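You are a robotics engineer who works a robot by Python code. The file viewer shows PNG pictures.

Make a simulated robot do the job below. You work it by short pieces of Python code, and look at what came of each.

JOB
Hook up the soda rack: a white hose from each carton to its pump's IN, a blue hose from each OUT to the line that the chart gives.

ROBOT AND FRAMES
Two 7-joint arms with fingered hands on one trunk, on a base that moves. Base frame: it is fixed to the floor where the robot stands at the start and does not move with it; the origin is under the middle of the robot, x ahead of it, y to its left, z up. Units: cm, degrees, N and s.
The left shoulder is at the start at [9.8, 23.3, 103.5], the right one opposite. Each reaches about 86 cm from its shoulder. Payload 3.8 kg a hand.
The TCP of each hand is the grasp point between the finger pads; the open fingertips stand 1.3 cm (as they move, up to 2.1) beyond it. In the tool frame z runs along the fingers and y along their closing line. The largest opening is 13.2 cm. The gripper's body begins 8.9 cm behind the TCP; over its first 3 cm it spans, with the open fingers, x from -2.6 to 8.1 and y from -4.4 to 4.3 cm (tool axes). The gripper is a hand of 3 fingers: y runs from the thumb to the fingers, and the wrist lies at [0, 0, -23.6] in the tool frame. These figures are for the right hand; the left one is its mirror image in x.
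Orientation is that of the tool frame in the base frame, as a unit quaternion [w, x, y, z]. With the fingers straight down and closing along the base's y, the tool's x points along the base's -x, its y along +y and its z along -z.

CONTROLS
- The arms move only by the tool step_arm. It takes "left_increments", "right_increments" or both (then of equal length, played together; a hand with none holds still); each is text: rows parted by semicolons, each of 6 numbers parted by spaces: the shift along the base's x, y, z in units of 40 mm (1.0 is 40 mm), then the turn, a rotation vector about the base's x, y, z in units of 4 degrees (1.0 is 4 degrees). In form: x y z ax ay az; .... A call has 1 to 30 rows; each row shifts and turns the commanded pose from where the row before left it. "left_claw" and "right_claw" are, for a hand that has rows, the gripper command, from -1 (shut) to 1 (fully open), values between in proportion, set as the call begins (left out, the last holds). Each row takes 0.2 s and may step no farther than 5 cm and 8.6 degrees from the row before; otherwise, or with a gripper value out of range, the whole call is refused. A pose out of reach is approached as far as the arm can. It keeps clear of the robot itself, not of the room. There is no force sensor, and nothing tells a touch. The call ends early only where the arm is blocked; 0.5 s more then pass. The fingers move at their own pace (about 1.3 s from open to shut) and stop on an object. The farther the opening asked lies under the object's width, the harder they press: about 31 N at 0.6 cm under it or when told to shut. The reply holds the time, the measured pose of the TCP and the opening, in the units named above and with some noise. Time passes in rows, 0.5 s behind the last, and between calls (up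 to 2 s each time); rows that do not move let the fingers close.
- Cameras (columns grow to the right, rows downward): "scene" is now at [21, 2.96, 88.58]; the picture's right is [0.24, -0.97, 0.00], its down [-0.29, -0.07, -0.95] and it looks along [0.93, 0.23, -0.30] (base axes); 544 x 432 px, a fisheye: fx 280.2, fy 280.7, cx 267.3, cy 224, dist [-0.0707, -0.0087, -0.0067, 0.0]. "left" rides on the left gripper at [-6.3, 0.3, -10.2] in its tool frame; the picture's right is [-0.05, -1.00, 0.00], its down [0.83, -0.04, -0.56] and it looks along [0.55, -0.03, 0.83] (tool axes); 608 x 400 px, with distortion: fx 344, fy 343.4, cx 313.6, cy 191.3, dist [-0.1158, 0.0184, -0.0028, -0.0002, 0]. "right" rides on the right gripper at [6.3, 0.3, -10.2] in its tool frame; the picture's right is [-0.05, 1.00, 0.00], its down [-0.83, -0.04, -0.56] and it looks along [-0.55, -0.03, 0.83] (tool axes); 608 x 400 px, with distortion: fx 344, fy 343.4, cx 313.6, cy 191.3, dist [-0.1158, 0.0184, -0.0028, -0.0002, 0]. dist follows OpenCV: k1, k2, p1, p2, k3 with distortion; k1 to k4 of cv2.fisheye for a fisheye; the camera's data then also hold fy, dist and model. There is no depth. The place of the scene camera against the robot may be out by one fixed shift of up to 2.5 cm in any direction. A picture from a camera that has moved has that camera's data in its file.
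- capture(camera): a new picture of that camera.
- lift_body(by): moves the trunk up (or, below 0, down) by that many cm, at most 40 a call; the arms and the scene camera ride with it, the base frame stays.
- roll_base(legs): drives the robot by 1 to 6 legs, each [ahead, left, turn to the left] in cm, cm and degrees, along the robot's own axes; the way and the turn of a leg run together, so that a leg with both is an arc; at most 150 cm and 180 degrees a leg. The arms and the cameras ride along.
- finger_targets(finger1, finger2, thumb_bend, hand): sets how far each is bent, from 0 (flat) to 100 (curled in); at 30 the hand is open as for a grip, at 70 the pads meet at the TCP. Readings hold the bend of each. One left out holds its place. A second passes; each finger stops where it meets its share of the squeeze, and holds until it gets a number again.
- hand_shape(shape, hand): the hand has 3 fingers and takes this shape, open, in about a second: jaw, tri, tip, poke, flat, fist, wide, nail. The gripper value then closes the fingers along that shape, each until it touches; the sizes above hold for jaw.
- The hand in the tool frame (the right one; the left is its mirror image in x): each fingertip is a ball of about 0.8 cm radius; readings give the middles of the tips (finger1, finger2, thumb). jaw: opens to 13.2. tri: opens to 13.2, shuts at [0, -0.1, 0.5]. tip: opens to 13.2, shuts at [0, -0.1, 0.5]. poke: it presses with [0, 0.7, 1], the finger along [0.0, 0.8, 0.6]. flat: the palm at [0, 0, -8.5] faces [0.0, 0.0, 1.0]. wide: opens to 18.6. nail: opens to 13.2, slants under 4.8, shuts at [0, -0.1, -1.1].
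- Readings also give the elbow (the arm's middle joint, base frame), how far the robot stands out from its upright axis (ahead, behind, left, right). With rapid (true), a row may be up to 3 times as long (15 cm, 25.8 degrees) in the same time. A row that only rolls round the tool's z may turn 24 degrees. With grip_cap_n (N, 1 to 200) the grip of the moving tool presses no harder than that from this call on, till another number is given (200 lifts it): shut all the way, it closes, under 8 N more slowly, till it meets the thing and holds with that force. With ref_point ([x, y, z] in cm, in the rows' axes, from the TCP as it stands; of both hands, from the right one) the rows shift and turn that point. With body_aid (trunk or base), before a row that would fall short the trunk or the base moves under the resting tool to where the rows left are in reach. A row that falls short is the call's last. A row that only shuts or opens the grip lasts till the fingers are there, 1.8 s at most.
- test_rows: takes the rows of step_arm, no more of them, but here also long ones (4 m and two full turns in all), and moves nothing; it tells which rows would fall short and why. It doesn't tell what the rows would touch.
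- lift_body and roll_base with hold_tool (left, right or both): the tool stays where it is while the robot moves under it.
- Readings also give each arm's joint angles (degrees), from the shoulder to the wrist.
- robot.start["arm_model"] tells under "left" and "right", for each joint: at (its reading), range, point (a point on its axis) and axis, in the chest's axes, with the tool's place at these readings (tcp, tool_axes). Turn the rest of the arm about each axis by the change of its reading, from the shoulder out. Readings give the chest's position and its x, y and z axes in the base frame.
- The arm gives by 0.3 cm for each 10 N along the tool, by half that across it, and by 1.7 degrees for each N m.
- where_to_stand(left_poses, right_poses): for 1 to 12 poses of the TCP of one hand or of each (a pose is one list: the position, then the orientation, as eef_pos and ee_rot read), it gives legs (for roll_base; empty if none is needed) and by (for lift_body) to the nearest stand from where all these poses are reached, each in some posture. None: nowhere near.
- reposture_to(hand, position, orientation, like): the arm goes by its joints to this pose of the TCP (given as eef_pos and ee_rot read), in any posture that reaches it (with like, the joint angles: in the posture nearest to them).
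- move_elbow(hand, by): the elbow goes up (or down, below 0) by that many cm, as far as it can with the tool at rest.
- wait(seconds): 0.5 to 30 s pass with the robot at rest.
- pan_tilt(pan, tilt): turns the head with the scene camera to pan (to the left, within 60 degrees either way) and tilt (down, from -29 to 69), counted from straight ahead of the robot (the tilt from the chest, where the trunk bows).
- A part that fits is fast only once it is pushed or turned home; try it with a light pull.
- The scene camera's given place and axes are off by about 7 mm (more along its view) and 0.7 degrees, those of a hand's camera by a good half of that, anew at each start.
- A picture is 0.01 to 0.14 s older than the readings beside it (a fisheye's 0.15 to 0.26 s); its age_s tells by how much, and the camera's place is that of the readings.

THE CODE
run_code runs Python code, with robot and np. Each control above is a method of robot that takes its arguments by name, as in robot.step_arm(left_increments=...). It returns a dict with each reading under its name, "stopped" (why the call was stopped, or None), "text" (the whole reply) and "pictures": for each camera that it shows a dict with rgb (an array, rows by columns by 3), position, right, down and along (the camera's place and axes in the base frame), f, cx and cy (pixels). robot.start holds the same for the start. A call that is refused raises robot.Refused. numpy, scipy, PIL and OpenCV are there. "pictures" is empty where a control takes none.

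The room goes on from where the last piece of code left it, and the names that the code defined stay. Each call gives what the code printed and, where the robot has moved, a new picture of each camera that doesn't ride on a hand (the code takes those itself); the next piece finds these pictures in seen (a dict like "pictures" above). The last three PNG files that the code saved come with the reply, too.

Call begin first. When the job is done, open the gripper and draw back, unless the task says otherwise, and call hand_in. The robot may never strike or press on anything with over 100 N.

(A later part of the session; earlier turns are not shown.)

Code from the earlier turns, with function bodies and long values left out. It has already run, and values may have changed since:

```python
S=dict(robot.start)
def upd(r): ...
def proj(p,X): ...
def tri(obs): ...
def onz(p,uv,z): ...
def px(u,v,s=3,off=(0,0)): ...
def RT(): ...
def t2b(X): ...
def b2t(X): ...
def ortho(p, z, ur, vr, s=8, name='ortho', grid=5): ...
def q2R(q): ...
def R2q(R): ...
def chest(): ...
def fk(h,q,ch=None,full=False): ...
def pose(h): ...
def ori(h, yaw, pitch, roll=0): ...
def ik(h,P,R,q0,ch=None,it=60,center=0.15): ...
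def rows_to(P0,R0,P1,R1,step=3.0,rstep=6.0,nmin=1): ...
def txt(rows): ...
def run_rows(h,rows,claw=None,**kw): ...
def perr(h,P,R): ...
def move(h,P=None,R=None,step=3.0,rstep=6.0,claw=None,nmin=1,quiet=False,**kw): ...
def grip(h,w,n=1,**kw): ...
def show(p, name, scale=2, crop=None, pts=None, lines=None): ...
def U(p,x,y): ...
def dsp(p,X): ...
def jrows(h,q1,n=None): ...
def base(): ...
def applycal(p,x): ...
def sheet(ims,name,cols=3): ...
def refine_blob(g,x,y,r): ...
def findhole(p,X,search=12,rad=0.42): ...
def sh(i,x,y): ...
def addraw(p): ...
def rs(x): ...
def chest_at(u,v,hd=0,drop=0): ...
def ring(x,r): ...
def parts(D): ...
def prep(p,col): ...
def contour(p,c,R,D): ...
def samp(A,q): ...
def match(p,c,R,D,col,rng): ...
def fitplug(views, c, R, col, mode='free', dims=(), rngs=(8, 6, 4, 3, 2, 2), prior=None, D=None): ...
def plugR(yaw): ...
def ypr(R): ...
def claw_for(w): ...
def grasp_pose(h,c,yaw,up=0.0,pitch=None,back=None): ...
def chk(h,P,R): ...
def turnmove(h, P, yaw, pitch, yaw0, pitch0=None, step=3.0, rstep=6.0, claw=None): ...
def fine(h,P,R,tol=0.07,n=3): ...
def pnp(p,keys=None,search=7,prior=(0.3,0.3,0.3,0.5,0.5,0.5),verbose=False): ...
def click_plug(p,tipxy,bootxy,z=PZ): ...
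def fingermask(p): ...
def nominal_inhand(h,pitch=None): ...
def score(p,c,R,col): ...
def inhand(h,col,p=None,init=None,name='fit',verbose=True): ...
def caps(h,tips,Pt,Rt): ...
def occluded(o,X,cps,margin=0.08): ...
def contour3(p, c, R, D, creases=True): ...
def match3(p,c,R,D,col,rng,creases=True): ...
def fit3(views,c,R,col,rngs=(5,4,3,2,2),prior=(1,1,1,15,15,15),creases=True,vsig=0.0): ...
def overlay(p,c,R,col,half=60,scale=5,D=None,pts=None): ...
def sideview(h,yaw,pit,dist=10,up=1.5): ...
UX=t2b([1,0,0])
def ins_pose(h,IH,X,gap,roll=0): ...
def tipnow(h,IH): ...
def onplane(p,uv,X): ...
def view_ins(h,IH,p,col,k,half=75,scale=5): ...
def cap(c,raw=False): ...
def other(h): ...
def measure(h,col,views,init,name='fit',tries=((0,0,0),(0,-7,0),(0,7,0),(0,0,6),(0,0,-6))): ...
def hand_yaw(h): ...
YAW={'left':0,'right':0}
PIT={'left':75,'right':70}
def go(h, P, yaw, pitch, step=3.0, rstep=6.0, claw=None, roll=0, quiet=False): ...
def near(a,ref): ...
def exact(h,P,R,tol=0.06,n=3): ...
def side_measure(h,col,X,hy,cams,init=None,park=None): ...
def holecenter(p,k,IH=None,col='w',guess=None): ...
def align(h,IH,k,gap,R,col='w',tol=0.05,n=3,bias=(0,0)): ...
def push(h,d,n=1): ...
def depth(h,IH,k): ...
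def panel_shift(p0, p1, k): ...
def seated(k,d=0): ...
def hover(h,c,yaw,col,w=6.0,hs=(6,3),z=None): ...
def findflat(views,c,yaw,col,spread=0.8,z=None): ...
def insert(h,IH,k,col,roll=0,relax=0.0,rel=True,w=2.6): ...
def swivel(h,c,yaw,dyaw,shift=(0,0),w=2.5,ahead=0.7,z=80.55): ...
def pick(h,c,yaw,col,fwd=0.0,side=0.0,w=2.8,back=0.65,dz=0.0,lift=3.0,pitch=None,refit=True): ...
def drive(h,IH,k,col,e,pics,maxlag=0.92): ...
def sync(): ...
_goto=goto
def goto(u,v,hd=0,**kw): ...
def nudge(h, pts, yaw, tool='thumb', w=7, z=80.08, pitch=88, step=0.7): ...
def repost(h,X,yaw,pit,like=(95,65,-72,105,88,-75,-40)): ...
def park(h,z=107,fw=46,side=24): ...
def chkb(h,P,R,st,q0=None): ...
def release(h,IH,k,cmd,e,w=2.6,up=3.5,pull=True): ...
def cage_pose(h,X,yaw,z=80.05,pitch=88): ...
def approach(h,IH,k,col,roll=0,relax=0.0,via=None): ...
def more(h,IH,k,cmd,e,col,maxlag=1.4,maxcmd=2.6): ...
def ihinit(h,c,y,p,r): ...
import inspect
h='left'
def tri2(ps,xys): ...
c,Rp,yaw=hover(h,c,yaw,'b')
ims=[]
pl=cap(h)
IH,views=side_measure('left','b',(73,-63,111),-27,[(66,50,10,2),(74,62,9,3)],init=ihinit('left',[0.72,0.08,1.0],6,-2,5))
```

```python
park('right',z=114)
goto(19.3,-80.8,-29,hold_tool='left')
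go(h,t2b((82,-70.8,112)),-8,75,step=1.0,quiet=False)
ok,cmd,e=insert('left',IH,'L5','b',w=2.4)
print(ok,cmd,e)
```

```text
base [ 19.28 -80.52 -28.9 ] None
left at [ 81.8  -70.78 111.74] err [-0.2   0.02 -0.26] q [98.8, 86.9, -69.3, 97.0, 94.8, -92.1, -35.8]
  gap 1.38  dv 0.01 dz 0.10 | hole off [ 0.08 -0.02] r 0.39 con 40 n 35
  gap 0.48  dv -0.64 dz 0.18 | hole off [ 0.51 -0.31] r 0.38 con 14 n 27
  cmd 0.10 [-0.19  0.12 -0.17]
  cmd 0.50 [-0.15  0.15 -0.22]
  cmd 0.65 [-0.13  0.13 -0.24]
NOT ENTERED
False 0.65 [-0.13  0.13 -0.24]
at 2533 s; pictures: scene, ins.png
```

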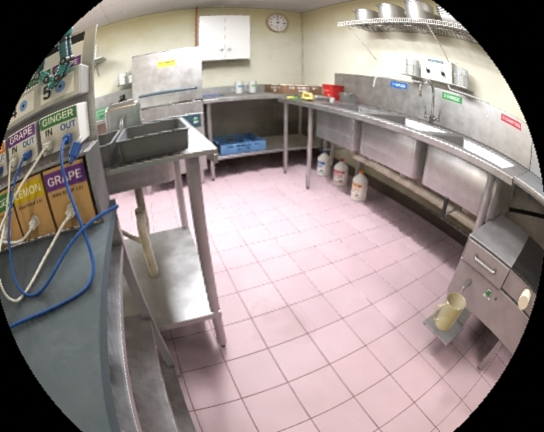

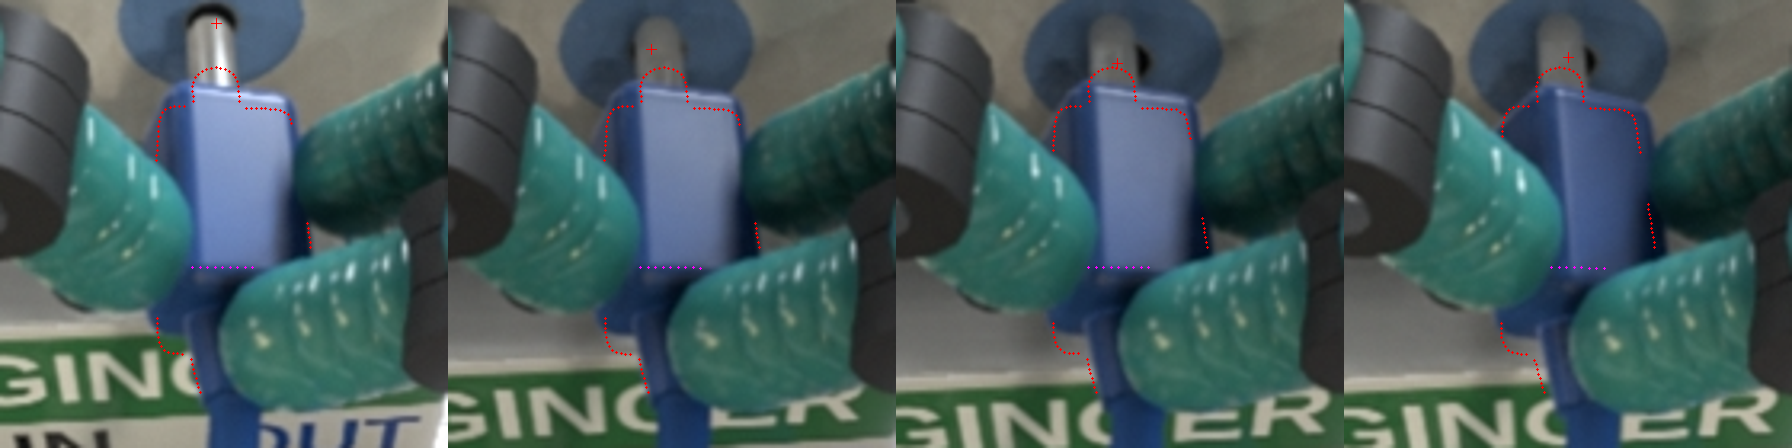

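```python
print(S['left_fingertips'],S['left_gripper_width'])
move(h,pose(h)[0]-3*UX,None,step=0.8,quiet=True)
pl=cap(h);ps=cap('scene');pr=cap('right')
print(S['left_fingertips'],S['left_gripper_width'])
sheet([show(pl,None,1.5),show(ps,None,3.2,(0,30,200,330))],'w7',2)
```

```text
[[-1.15, 0.25, 0.13], [1.2, 0.36, 0.2], [-0.04, 0.22, -0.2]] 0.41
[[-1.26, 0.16, 0.39], [1.2, 0.17, 0.47], [0.09, 0.11, 0.08]] 0.03
at 2537 s; pictures: scene, w7.png
```

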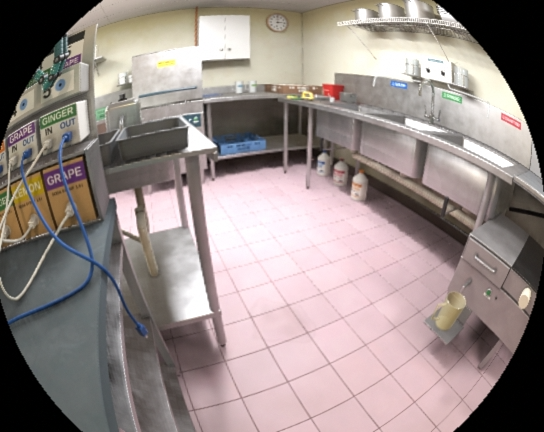

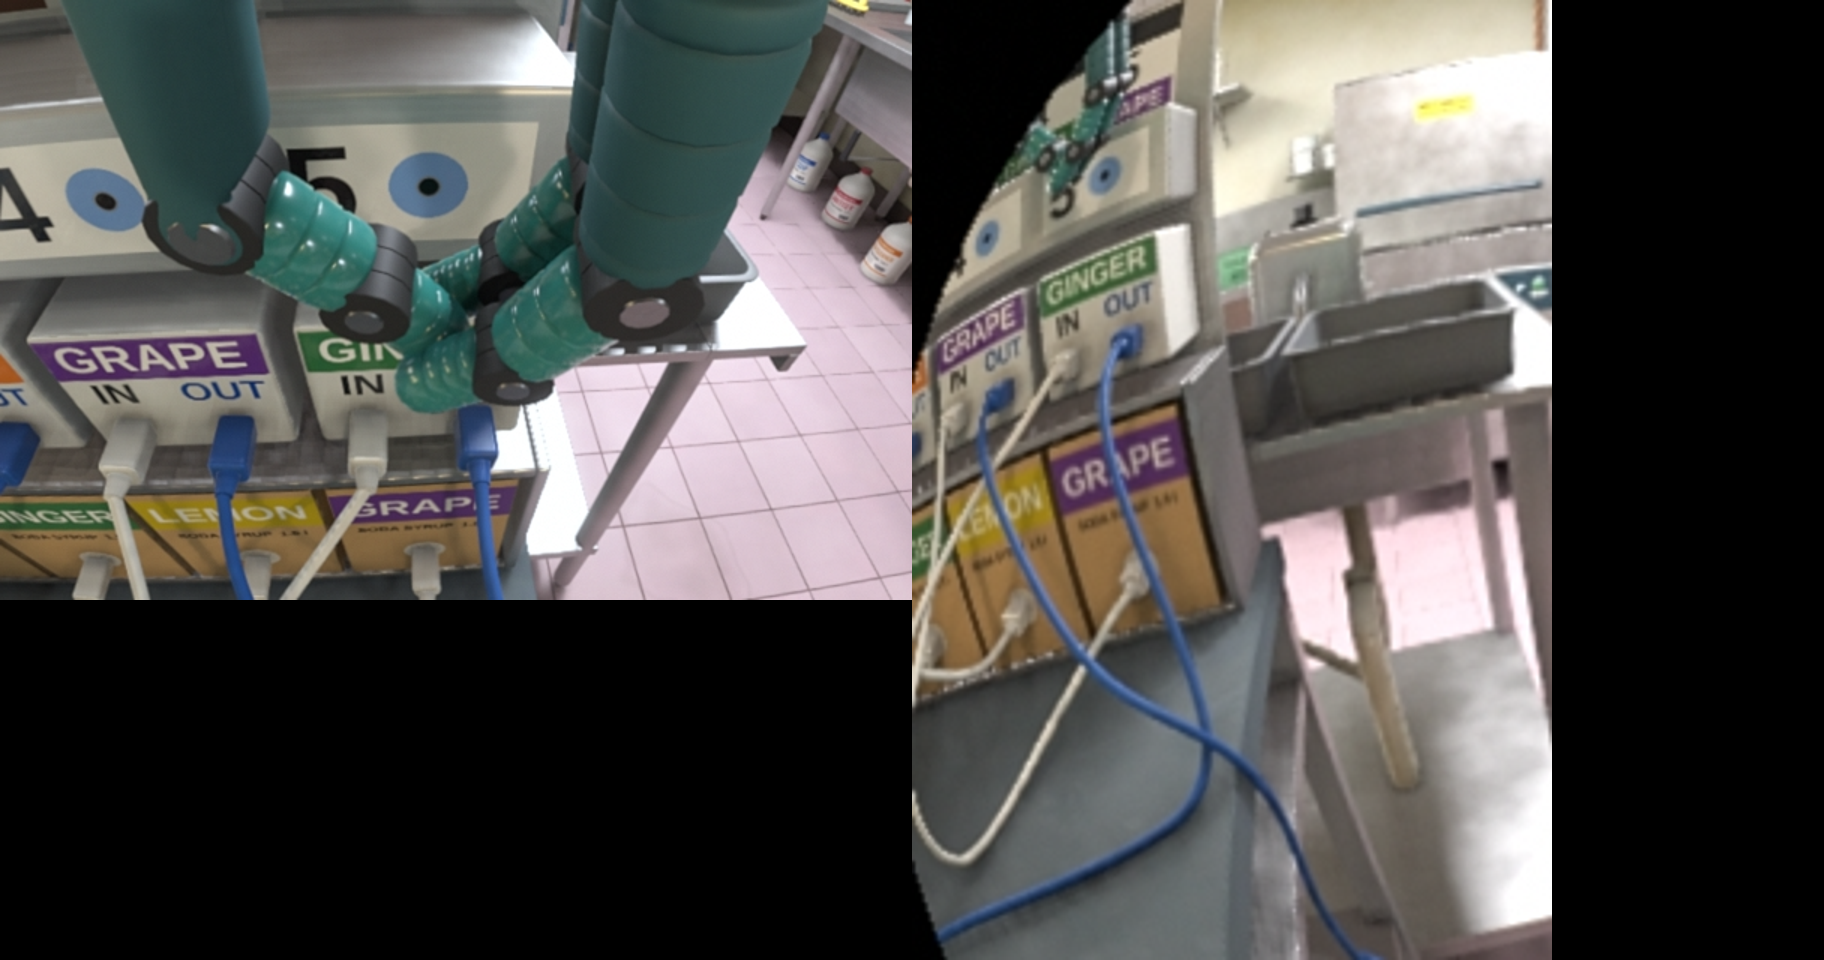

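```python
go(h,t2b((76,-70.8,120)),-8,68,step=1.5,claw=claw_for(6),quiet=True)
park('left',z=116)
upd(robot.wait(seconds=3))
pa=cap('scene')
goto(10,-85,0)
upd(robot.wait(seconds=1))
pb=cap('scene')
sheet([show(pa,None,1.7),show(pb,None,1.7)],'w',2)
```

```text
base [ 10.11 -85.06   0.  ] None
at 2550 s; pictures: scene, w.png
```

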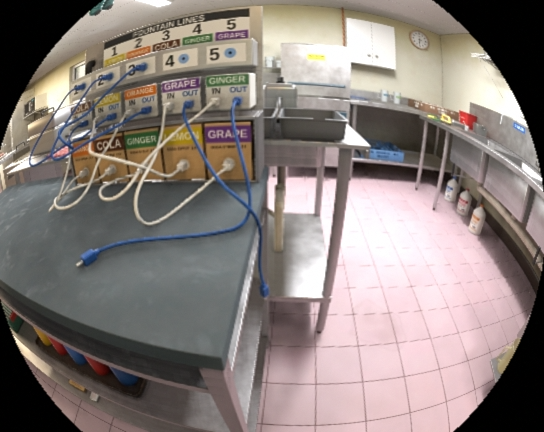

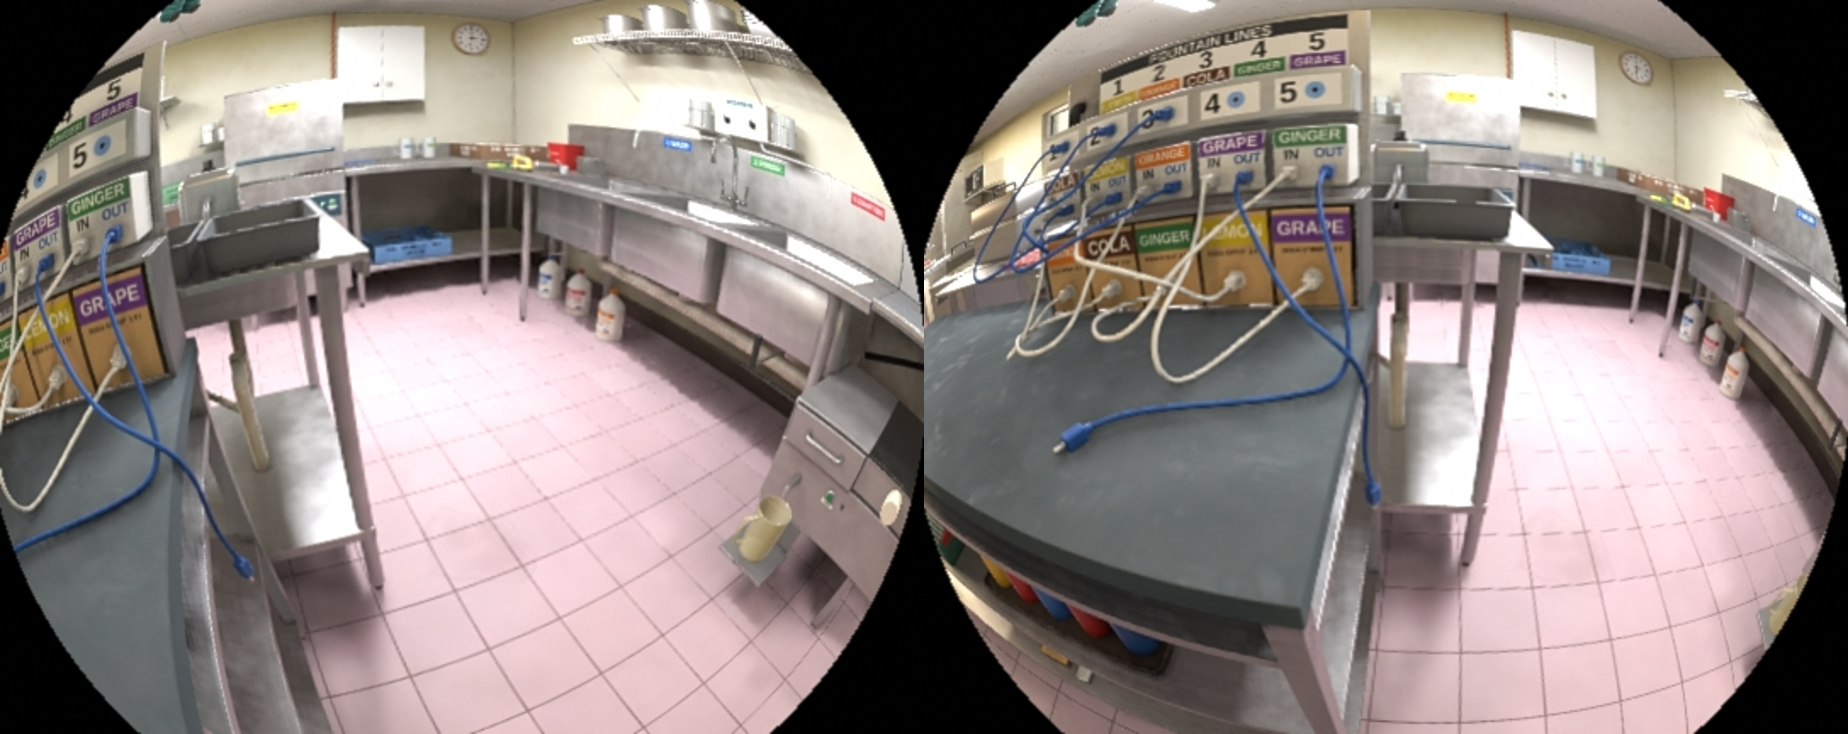

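```python
show(pa,None,1.7);show(pb,None,1.7)
Xp,er=tri([(pa,U(pa,243,568)),(pb,U(pb,1373-924,492))]);print(b2t(Xp),er)
Xc,er=tri([(pa,U(pa,157,446)),(pb,U(pb,1348-924,355))]);print('cross',b2t(Xc),er)
print(robot.start['arm_model']['left'])
```

```text
[ 81.54 -79.49  56.84] [2.6, 2.4]
cross [ 76.76 -77.55  79.98] [2.9, 2.7]
{'at': [131.85, 62.43, -56.8, 97.85, -66.78, 115.16, -16.71], 'range': [[-66.0, 170.0], [-23.0, 147.0], [-147.0, 147.0], [2.0, 144.0], [-164.0, 164.0], [-115.0, 115.0], [-172.0, 172.0]], 'point': [[2.0, 17.39, 0.0], [3.52, 23.29, 3.25], [8.59, 28.5, 9.62], [20.66, 38.31, 26.24], [22.27, 31.32, 33.16], [22.37, 13.77, 43.25], [25.2, 13.77, 38.53]], 'axis': [[0.0, -0.9553, -0.2955], [-0.6671, -0.2201, 0.7117], [-0.5245, -0.5395, -0.6586], [0.8479, -0.2609, -0.4616], [-0.0048, 0.8668, -0.4987], [0.8215, 0.2878, 0.4923], [-0.5141, 0.0001, 0.8578]], 'slides': [False, False, False, False, False, False, False], 'tcp': [34.52, 13.77, 22.98], 'tool_axes': [[-0.8578, -0.0003, -0.5141], [-0.0002, 1.0, -0.0002], [0.5141, -0.0001, -0.8578]]}
at 2550 s; pictures: none, as the robot has not moved
```

```python
import linecache
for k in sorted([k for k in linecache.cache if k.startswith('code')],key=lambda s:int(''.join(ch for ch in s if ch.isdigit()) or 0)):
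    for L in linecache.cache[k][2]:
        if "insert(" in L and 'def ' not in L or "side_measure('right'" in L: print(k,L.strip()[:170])
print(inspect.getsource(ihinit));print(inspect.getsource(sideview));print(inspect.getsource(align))
print(S['right_joint angles'])
def pathchk(h,path,st,q0):
    q=np.array(q0,float);out=[]
    for (X0,y0,p0),(X1,y1,p1) in zip(path[:-1],path[1:]):
        for f in np.linspace(0,1,5)[1:]:
            X=np.array(X0)*(1-f)+np.array(X1)*f
            q,e,m=chkb(h,t2b(X),ori(h,y0*(1-f)+y1*f,p0*(1-f)+p1*f),st,list(q))
        out.append((list(map(int,q)),e,m))
    return out
for st in [(19,-90,0),(28,-108,10),(32,-115,25),(40,-125,40)]:
    print(st)
    path=[((70,-115,105),st[2],65),((72,-105,95),-115,75),((76,-100,75),-115,130),((77,-90,60),-115,162),((81.3,-80,57),-115,162)]
    for o in pathchk('right',path,st,S['right_joint angles']): print('  ',o)
```

```text
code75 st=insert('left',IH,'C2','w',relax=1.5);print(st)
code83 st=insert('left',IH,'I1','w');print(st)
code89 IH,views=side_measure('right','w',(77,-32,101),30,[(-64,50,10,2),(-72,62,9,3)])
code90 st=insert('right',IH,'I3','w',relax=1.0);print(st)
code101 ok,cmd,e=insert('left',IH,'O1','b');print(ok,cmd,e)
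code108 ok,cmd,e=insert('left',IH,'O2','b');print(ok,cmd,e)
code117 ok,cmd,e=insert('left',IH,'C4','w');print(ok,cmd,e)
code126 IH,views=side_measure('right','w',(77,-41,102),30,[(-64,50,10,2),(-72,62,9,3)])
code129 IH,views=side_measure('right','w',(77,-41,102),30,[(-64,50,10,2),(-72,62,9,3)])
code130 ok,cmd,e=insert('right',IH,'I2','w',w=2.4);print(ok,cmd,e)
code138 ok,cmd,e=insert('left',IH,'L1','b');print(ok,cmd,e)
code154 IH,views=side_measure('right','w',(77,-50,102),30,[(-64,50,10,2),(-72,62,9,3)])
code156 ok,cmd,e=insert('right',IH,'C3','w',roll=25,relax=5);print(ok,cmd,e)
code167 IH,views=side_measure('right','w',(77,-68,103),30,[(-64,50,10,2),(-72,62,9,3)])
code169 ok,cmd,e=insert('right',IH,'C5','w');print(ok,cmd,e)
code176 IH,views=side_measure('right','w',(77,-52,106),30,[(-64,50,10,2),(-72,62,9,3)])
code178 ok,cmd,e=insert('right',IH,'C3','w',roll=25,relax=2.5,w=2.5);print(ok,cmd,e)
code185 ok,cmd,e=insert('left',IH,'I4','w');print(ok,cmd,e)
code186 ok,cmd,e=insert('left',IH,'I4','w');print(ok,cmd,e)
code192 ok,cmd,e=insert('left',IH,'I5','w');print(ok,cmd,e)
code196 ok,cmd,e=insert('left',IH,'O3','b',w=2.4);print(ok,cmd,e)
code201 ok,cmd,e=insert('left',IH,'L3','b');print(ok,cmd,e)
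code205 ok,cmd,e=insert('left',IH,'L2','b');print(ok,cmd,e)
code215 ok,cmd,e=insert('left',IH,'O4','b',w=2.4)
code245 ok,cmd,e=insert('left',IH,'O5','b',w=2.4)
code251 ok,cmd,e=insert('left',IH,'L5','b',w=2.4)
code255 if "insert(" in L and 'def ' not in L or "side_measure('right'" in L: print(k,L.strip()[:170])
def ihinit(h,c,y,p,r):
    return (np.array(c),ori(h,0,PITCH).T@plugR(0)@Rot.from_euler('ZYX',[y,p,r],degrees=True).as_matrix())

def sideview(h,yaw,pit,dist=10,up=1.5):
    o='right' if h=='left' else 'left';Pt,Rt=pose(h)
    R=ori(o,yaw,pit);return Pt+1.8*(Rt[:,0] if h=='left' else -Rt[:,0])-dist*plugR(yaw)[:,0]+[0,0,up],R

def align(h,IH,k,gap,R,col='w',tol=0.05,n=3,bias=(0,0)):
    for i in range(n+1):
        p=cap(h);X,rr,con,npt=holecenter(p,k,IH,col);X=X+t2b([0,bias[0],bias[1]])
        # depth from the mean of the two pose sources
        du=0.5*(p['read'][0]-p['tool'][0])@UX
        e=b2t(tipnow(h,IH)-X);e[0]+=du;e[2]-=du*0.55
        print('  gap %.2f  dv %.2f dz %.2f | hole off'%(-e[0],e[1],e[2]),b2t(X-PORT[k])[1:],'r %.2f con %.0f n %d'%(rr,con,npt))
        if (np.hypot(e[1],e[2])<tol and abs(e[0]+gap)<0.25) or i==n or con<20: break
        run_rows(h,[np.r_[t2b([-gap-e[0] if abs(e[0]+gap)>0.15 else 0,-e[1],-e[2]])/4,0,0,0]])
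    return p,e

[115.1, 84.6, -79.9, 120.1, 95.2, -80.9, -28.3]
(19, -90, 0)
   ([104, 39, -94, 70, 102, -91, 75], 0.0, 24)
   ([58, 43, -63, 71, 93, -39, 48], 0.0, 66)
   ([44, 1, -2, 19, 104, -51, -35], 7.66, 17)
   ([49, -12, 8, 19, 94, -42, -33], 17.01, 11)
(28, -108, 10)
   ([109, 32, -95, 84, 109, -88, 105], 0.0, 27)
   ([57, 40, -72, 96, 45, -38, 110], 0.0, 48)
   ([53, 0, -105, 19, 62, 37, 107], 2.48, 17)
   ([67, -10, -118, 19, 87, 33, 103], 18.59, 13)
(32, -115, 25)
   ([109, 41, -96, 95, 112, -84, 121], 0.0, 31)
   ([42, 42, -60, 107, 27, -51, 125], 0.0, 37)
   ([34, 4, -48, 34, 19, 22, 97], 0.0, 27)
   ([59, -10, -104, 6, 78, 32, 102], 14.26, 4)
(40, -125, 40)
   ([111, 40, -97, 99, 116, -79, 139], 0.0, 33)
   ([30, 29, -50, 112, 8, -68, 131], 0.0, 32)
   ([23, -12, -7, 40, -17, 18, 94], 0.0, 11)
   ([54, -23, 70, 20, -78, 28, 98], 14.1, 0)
at 2550 s; pictures: none, as the robot has not moved
```

```python
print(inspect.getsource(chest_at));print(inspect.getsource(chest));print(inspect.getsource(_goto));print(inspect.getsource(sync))
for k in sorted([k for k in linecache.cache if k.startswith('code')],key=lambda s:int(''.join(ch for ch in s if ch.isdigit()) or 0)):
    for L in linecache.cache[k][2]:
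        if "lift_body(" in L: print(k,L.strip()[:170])
for yw in (-115,-135):
    poses=[list(map(float,t2b(X)))+list(map(float,R2q(ori('right',yw,162)))) for X in [(77,-90,60),(81.3,-80,57),(79,-88,70)]]
    r=robot.where_to_stand(right_poses=poses);print(r['text'] if isinstance(r,dict) and 'text' in r else r)
print({k:v for k,v in S.items() if 'left' not in k and 'right' not in k and k not in('pictures','text')})
```

```text
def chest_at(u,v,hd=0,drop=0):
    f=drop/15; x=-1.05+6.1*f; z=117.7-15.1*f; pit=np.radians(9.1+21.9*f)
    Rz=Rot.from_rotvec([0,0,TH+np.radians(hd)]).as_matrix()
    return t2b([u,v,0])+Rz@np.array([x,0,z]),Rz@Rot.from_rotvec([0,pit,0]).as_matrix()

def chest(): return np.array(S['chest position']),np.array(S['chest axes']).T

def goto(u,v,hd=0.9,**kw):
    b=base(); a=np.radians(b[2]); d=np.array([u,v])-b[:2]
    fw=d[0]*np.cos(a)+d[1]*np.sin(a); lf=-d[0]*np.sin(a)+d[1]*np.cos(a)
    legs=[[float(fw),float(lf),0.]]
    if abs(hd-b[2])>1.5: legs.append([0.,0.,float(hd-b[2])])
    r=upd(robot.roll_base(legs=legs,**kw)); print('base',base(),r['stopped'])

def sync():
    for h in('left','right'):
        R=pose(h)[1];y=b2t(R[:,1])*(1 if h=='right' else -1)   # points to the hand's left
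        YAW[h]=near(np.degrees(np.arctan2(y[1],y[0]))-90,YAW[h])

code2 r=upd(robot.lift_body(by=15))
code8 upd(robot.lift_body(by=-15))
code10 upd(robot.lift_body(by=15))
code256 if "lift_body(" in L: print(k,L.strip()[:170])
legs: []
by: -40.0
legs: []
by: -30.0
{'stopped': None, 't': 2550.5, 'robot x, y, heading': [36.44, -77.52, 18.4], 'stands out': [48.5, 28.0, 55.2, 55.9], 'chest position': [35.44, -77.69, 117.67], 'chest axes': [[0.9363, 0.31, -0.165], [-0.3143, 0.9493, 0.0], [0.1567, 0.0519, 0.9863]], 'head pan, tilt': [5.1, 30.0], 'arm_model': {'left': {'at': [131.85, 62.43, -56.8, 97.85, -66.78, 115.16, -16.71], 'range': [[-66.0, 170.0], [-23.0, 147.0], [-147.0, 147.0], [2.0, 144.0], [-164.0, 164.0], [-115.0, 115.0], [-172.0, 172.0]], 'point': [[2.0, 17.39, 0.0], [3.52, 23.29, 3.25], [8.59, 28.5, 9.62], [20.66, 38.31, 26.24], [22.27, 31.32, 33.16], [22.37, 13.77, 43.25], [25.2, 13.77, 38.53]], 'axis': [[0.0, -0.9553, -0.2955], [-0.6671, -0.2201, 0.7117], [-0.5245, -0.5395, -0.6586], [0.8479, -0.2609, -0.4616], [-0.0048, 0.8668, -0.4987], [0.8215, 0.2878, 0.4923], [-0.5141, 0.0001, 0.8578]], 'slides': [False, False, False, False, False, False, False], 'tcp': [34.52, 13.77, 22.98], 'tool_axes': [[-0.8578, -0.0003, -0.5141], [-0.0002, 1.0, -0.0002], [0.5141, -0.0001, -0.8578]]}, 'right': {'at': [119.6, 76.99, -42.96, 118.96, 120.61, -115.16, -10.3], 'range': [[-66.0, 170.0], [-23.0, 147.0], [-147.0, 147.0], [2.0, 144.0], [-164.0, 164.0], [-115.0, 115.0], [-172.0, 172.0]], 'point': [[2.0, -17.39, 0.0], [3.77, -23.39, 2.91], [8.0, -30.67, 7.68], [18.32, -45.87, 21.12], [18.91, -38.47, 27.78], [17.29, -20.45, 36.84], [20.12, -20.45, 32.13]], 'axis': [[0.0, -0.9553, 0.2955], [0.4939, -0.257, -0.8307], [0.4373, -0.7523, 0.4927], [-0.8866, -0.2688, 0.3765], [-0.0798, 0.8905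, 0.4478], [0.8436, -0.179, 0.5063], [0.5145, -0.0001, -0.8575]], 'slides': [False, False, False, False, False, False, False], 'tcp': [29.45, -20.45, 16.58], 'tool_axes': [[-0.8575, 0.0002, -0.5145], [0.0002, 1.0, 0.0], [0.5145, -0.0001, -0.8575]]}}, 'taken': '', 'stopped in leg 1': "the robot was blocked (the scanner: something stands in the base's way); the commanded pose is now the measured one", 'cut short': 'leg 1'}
at 2550 s; pictures: scene
```

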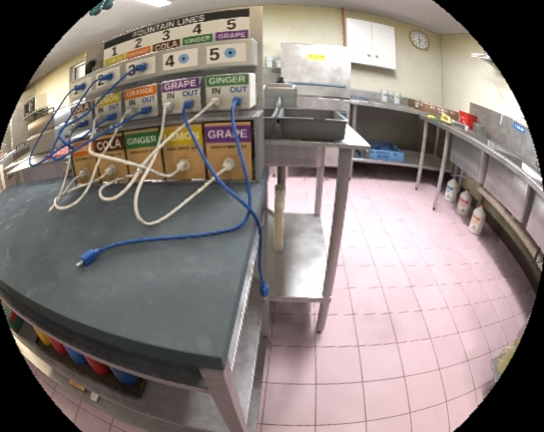

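```python
def pathchk2(h,path,st,drop,q0,verbose=False):
    q=np.array(q0,float);out=[];ch=chest_at(*st,drop)
    for (X0,y0,p0),(X1,y1,p1) in zip(path[:-1],path[1:]):
        mm=999;ee=0
        for f in np.linspace(0,1,5)[1:]:
            X=np.array(X0)*(1-f)+np.array(X1)*f
            q,e,m=ik(h,t2b(X),ori(h,y0*(1-f)+y1*f,p0*(1-f)+p1*f),q,ch,center=0.05);mm=min(mm,m);ee=max(ee,e)
        p_,r_,pts,axs=fk(h,q,ch,True)
        out.append((list(map(int,q)),round(float(ee),1),int(mm),list(np.round(b2t(pts[3])).astype(int).tolist())))
    return out
for drop in (15,25):
  for st in [(28,-108,10),(35,-118,20),(45,-122,20),(45,-125,40)]:
    print(st,drop)
    path=[((st[0]+45,st[1]-10,105-drop),st[2],65),((76,-105,88),-115,75),((76,-100,72),-115,130),((77,-90,60),-115,162),((81.3,-80,57),-115,162)]
    for o in pathchk2('right',path,st,drop,S['right_joint angles']): print('  ',o)
```

```text
(28, -108, 10) 15
   ([136, 43, -90, 90, 113, -96, 108], 0.0, 11, [72, -129, 114])
   ([83, 57, -65, 123, 46, -54, 126], 0.0, 20, [69, -144, 92])
   ([48, 26, -47, 90, 24, -12, 93], 0.0, 24, [54, -137, 73])
   ([63, 10, -52, 59, 37, -2, 83], 0.0, 33, [58, -125, 75])
(35, -118, 20) 15
   ([137, 40, -89, 95, 117, -93, 126], 0.0, 1, [82, -129, 114])
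   ([74, 43, -59, 129, 30, -76, 138], 0.0, 14, [79, -142, 84])
   ([36, 10, -38, 93, -1, -19, 101], 0.0, 19, [56, -138, 69])
   ([52, -3, -32, 60, 3, -8, 92], 0.0, 19, [60, -126, 72])
(45, -122, 20) 15
   ([140, 29, -86, 98, 121, -89, 140], 0.4, 0, [89, -127, 115])
   ([70, 23, -63, 131, 16, -94, 140], 0.0, 9, [83, -137, 78])
   ([28, 0, -44, 92, -24, -21, 110], 0.0, 18, [59, -139, 69])
   ([43, -17, -29, 60, -28, -8, 107], 0.0, 5, [61, -127, 72])
(45, -125, 40) 15
   ([139, 50, -90, 112, 122, -85, 151], 14.0, 0, [95, -124, 116])
   ([55, 28, -50, 140, 6, -103, 139], 0.7, 0, [85, -134, 75])
   ([18, -2, -30, 100, -35, -21, 116], 0.0, 10, [60, -139, 70])
   ([36, -13, -16, 73, -38, -11, 115], 0.0, 9, [63, -128, 71])
(28, -108, 10) 25
   ([157, 48, -81, 92, 120, -110, 115], 0.0, 4, [75, -129, 106])
   ([106, 65, -57, 136, 58, -67, 132], 0.0, 7, [74, -143, 86])
   ([57, 31, -38, 115, 18, -34, 100], 0.0, 8, [57, -138, 62])
   ([66, 13, -36, 91, 21, -29, 87], 0.0, 33, [58, -127, 61])
(35, -118, 20) 25
   ([157, 44, -79, 96, 124, -107, 134], 2.1, 0, [85, -128, 106])
   ([105, 49, -56, 142, 45, -90, 151], 0.0, 1, [87, -137, 81])
   ([49, 16, -38, 117, -5, -41, 106], 0.0, 3, [60, -138, 59])
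   ([61, 2, -33, 91, -3, -32, 99], 0.0, 25, [62, -128, 60])
(45, -122, 20) 25
   ([159, 32, -74, 98, 128, -102, 148], 3.2, 0, [92, -126, 107])
   ([104, 23, -61, 141, 34, -111, 159], 0.0, 0, [92, -128, 76])
   ([44, 6, -51, 115, -25, -45, 113], 0.0, 4, [64, -139, 58])
   ([56, -6, -43, 89, -25, -34, 114], 0.0, 16, [66, -129, 60])
(45, -125, 40) 25
   ([158, 53, -77, 112, 132, -99, 160], 14.2, 0, [97, -123, 107])
   ([103, 37, -59, 144, 36, -115, 172], 4.9, 0, [96, -120, 77])
   ([34, 6, -38, 123, -34, -45, 116], 3.6, 0, [66, -139, 58])
   ([48, -2, -29, 101, -31, -37, 115], 0.0, 20, [68, -129, 59])
at 2550 s; pictures: none, as the robot has not moved
```

```python
park('left',z=124,fw=44)
goto(10,-108,0);goto(22,-108,10)
go('right',t2b((68,-116,106)),-50,72,claw=claw_for(6),quiet=True)
go('right',t2b((70,-112,102)),-115,80,quiet=False)
r=upd(robot.lift_body(by=-25));print(r['stopped']);sync()
print(b2t(pose('left')[0]),b2t(pose('right')[0]),S['left_joint angles'],S['right_joint angles'],YAW,b2t(np.array(S['chest position'])))
print([ (k,b2t(np.array(v))) for k,v in S.items() if 'elbow' in k])
```

```text
base [   9.85 -107.96   -0.2 ] None
base [  21.94 -107.82    9.8 ] None
right at [  70.06 -112.05  102.07] err [ 0.06 -0.05  0.07] q [111.7, 48.6, -91.3, 90.0, 110.1, -90.1, 96.6]
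None
[ 61.02 -76.62  98.75] [  70.06 -112.08   77.12] [130.3, 85.7, -35.3, 123.1, 107.6, -115.4, -17.9] [115.5, 56.5, -57.3, 109.9, 98.8, -112.3, 116.4] {'left': np.float64(10.018835489542415), 'right': np.float64(-115.10063253161599)} [  28.78 -106.68   92.95]
[('left_elbow', array([ 42.89, -54.73, 102.96])), ('right_elbow', array([  68.82, -137.13,   93.16]))]
at 2566 s; pictures: scene
```

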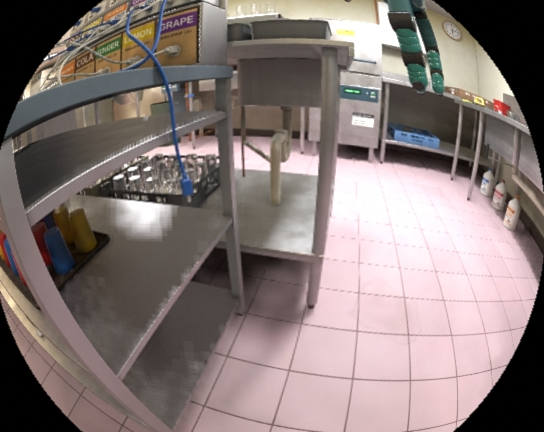

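```python
h='right'
go(h,t2b((74,-104,70)),-115,115,step=2,quiet=False)
go(h,t2b((75.5,-97,63)),-115,145,step=2,quiet=False)
go(h,t2b((76,-93,60)),-115,160,step=2,quiet=False)
upd(robot.wait(seconds=0.5));v1=cap(h);ps=cap('scene')
sheet([show(v1,None,1.5),show(ps,None,1.7)],'w',2)
```

```text
right at [  74.06 -104.     70.01] err [ 0.06 -0.    0.01] q [100.1, 62.0, -55.8, 120.6, 73.6, -76.0, 115.3]
right at [ 75.31 -97.18  62.92] err [-0.19 -0.18 -0.08] q [75.7, 55.3, -53.7, 118.5, 37.6, -42.0, 118.3]
right at [ 76.09 -92.92  60.01] err [0.09 0.08 0.01] q [64.8, 44.2, -50.1, 107.8, 21.7, -23.9, 116.7]
at 2571 s; pictures: scene, w.png
```

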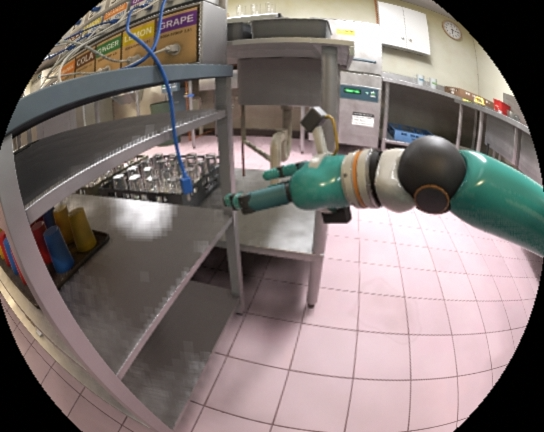

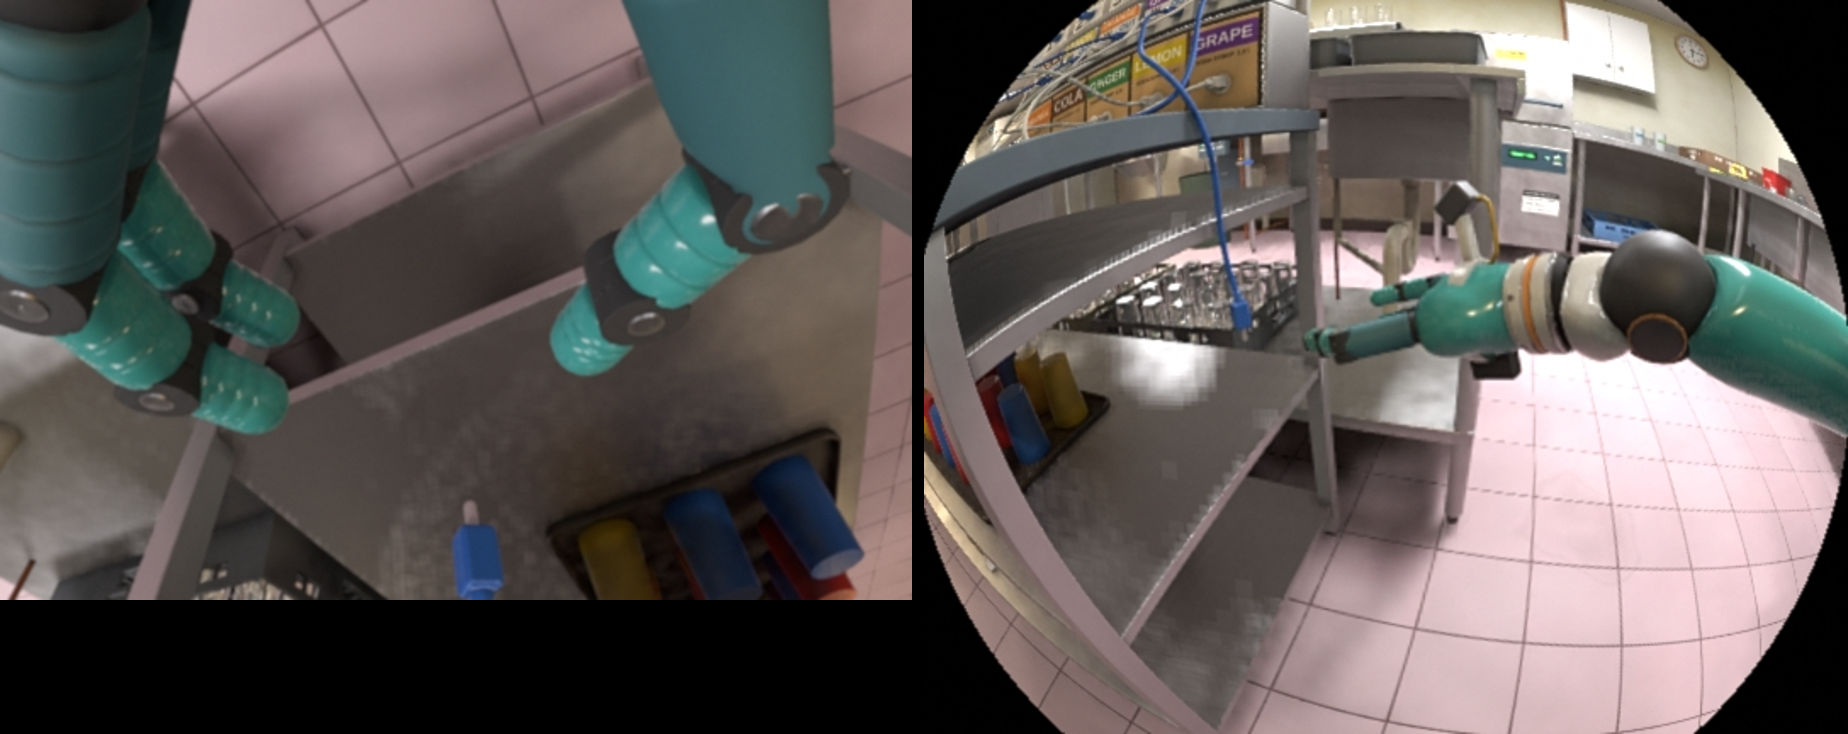

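```python
show(v1,None,1.5);show(ps,None,1.7)
Xp,er=tri([(v1,U(v1,478,558)),(ps,U(ps,1241-924,314))]);print(b2t(Xp),er)
VW=[]
for yw,d,up in [(-130,6.5,2.0),(-100,6.5,2.0),(-115,5,1.5)]:
    dirn=-plugR(yw)[:,0]
    P=Xp-d*dirn+[0,0,up+1]
    go(h,P,yw,162,step=1.5,quiet=False);upd(robot.wait(seconds=0.7));VW.append(cap(h))
sheet([show(p,None,1.05) for p in VW],'w',3)
```

```text
[ 80.44 -78.96  57.55] [1.4, 0.5]
right at [ 76.3  -83.77  60.38] err [ 0.03  0.16 -0.17] q [59.3, 14.7, -41.4, 98.6, -8.2, -39.1, 121.6]
right at [ 79.5  -85.29  60.48] err [ 0.18  0.07 -0.07] q [97.6, 42.6, -84.9, 83.5, 44.9, 4.9, 115.2]
right at [ 78.6  -83.59  59.93] err [ 0.27 -0.1  -0.12] q [72.1, 28.7, -50.6, 91.3, 21.2, -22.9, 111.8]
at 2578 s; pictures: scene, w.png
```

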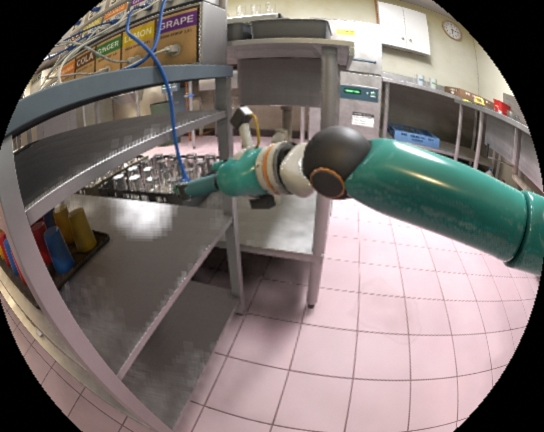

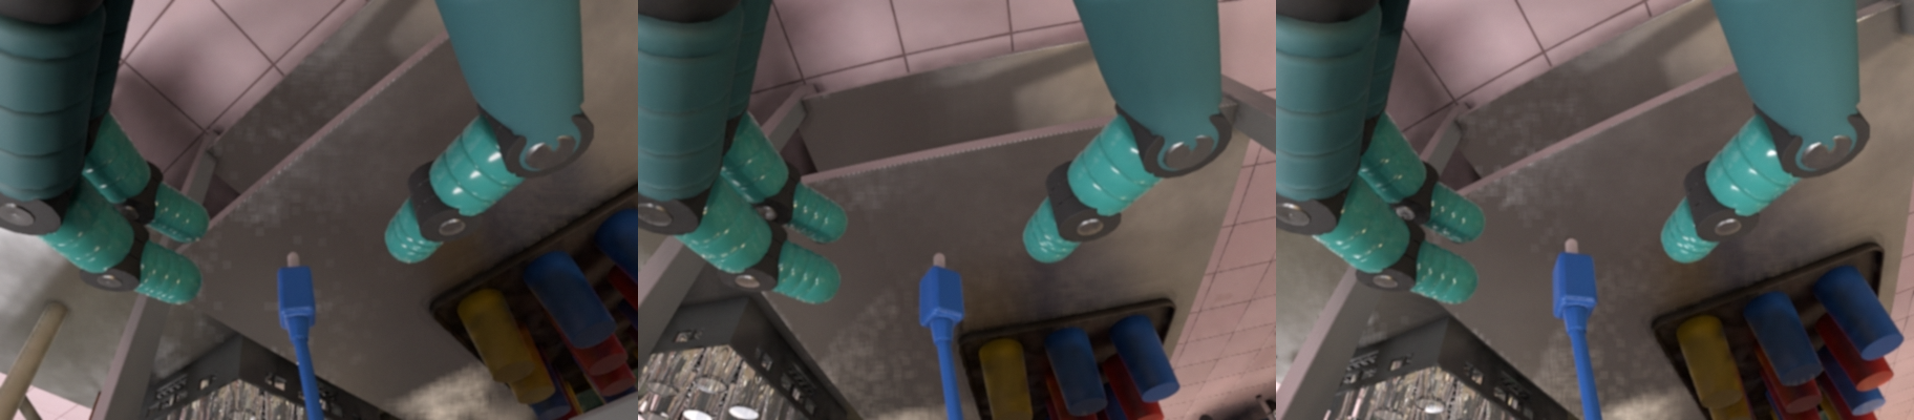

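```python
for p in VW: show(p,None,1.05);p['occ']=caps(h,p['tips'],*p['tool'])
Xt,er=tri([(VW[0],U(VW[0],293,255)),(VW[1],U(VW[1],939-638,255)),(VW[2],U(VW[2],1571-1276,241))]);print(b2t(Xt),er)
ax=np.array([0,0,-1.]);res=[]
for spin in (-150,-130,-110,-90):
    zp=plugR(spin)[:,0];R0=np.stack([ax,np.cross(zp,ax),zp],1)
    c1,R1,sc,off=fit3(VW,Xt-2.7*ax,R0,'b',rngs=(10,8,6,5,4,3,2,2),creases=True,vsig=0.05)
    res.append((sc,c1,R1,off));print(spin,round(sc,2),b2t(c1),b2t(R1[:,0]),b2t(R1[:,2]))
sc,c1,R1,off=max(res,key=lambda r:r[0])
sheet([overlay(p,c1+off[i],R1,'b',60,5) for i,p in enumerate(VW)],'w4',3)
```

```text
[ 80.28 -79.56  55.23] [0.4, 0.2, 0.4]
-150 0.84 [ 80.34 -79.38  57.95] [-0.   -0.05 -1.  ] [-0.67 -0.74  0.04]
-130 0.84 [ 80.33 -79.38  57.96] [-0.   -0.05 -1.  ] [-0.66 -0.75  0.04]
-110 0.84 [ 80.33 -79.38  57.96] [-0.   -0.05 -1.  ] [-0.66 -0.75  0.04]
-90 0.8 [ 80.37 -79.34  57.91] [-0.   -0.06 -1.  ] [ 0.71 -0.7   0.04]
at 2578 s; pictures: w4.png
```

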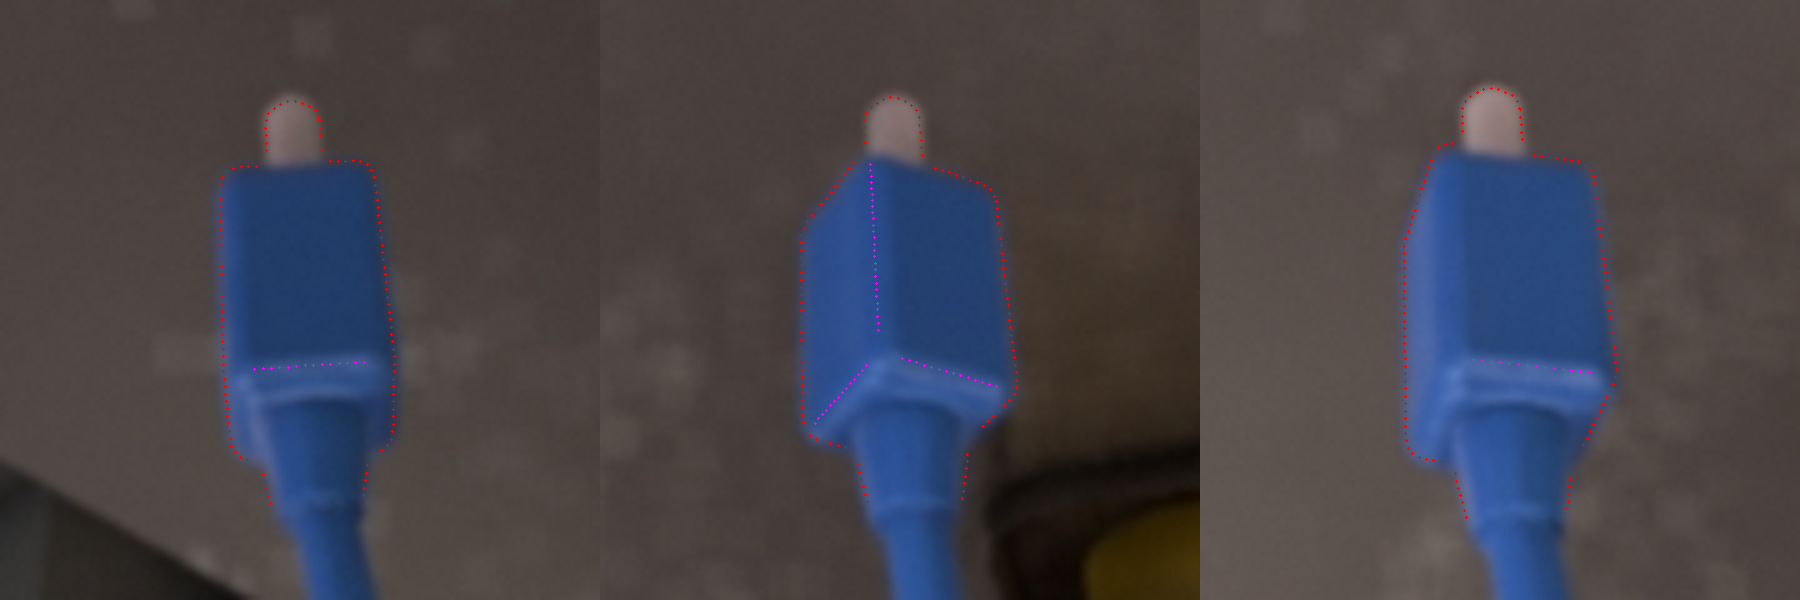

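```python
Rg=R1@(plugR(0).T@ori(h,0,75));G=c1-0.65*R1[:,0]-0.12*R1[:,2];Pg=G-0.48*Rg[:,2]
print(chk(h,Pg,Rg),b2t(Pg),b2t(Rg[:,2]),(c1-Pg)@Rg)
move(h,Pg+4*R1[:,2],Rg,step=1.2,rstep=4,quiet=True);grip(h,claw_for(3.6),n=3)
va=cap(h);va['occ']=caps(h,va['tips'],*va['tool'])
c2,R2,sc,_=fit3([va],c1,R1,'b',rngs=(6,4,3,2,2),prior=(.2,.2,.2,5,5,5));print(b2t(c2),sc)
move(h,Pg,Rg,step=0.7,quiet=True);upd(robot.wait(seconds=0.5))
vb=cap(h);vb['occ']=caps(h,vb['tips'],*vb['tool'])
c3,R3,sc,_=fit3([vb],c1,R1,'b',rngs=(6,4,3,2,2),prior=(.2,.2,.2,5,5,5));print(b2t(c3),sc,(c3-vb['tool'][0])@vb['tool'][1],(c1-vb['tool'][0])@vb['tool'][1])
sheet([overlay(va,c2,R2,'b',100,4),overlay(vb,c3,R3,'b',100,4)],'w5',2)
```

```text
(array([ 62.,   3., -33.,  82.,  -8., -30., 110.]), 0.0, 26) [ 80.11 -79.6   58.75] [ 0.63  0.72 -0.29] [-0.66  0.    0.53]
[ 80.35 -79.4   57.92] 0.876344478625252
[ 80.39 -79.29  57.93] 0.8381657307180769 [-0.59 -0.    0.52] [-0.6   0.01  0.41]
at 2583 s; pictures: scene, w5.png
```

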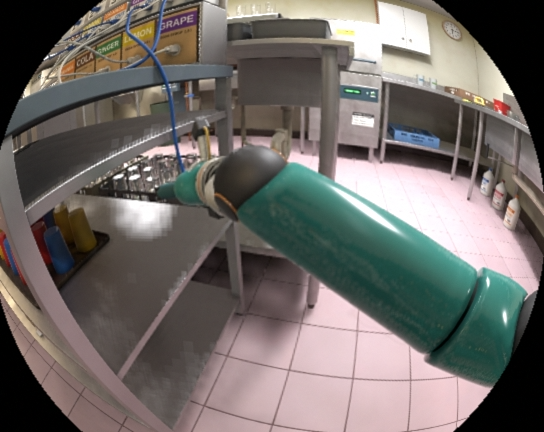

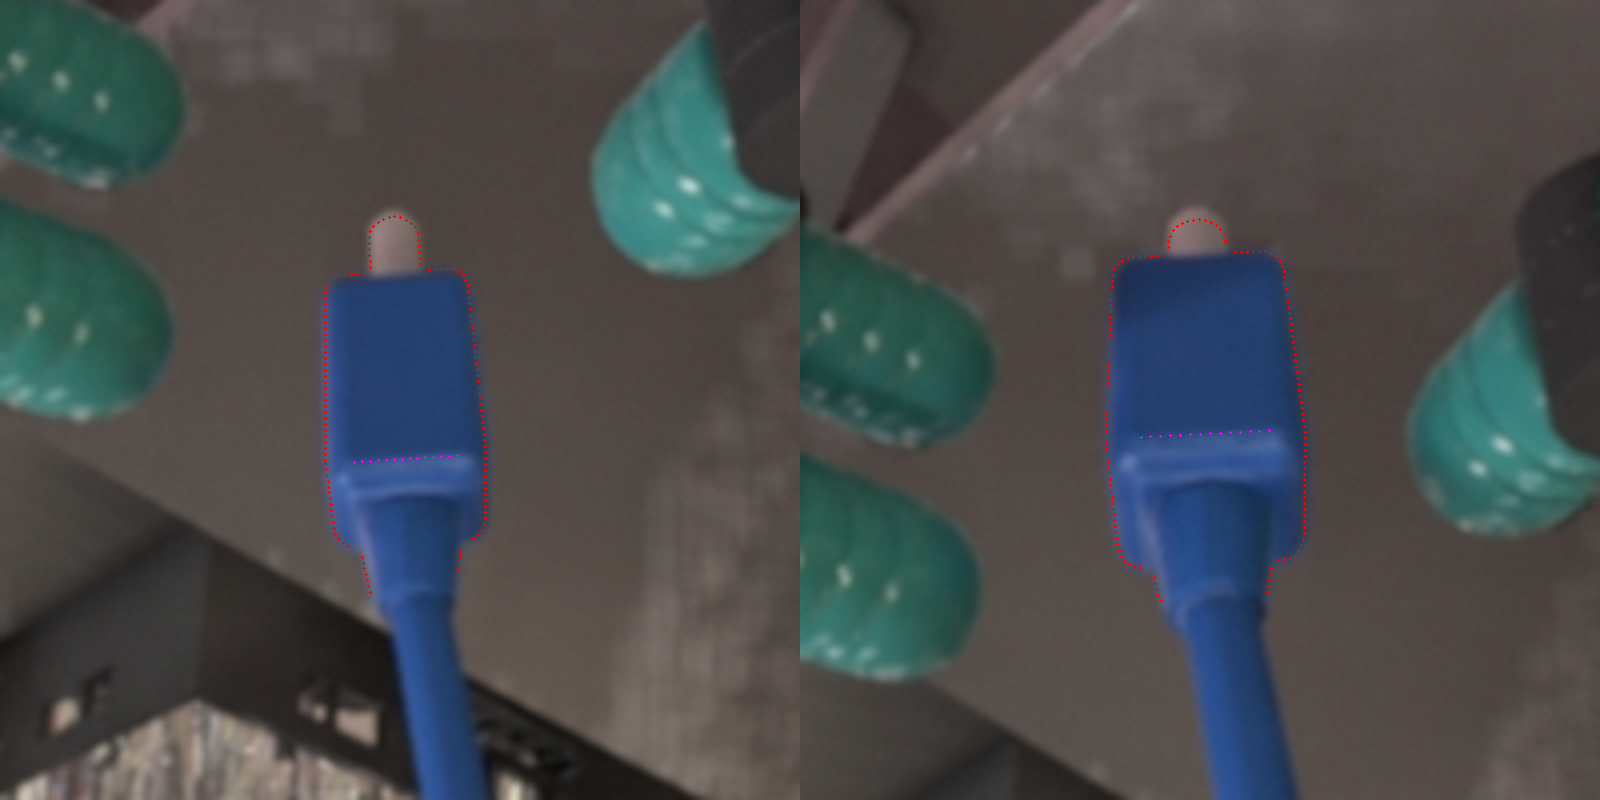

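```python
grip(h,-1,grip_cap_n=200);grip(h,-1,n=4)
va=cap(h);print(S['right_fingertips'],S['right_gripper_width'])
assert S['right_gripper_width']>0.9
YAW[h]=-131;PIT[h]=163
go(h,t2b((78.5,-85,61)),-131,160,step=1,quiet=False)
vb=cap(h);print(S['right_fingertips'],S['right_gripper_width'])
x0=185
sheet([show(p,None,4,(x0,110,x0+200,310)) for p in(va,vb)],'pick',2)
```

```text
[[1.21, 1.3, 0.44], [-1.21, 1.59, 0.45], [-0.03, -0.98, 0.22]] 1.42
right at [ 78.62 -85.05  61.08] err [ 0.12 -0.05  0.08] q [59.5, 13.9, -36.4, 99.1, -1.7, -42.0, 113.8]
[[1.21, 1.3, 0.44], [-1.21, 1.59, 0.45], [-0.03, -0.98, 0.22]] 1.41
at 2588 s; pictures: scene, pick.png
```

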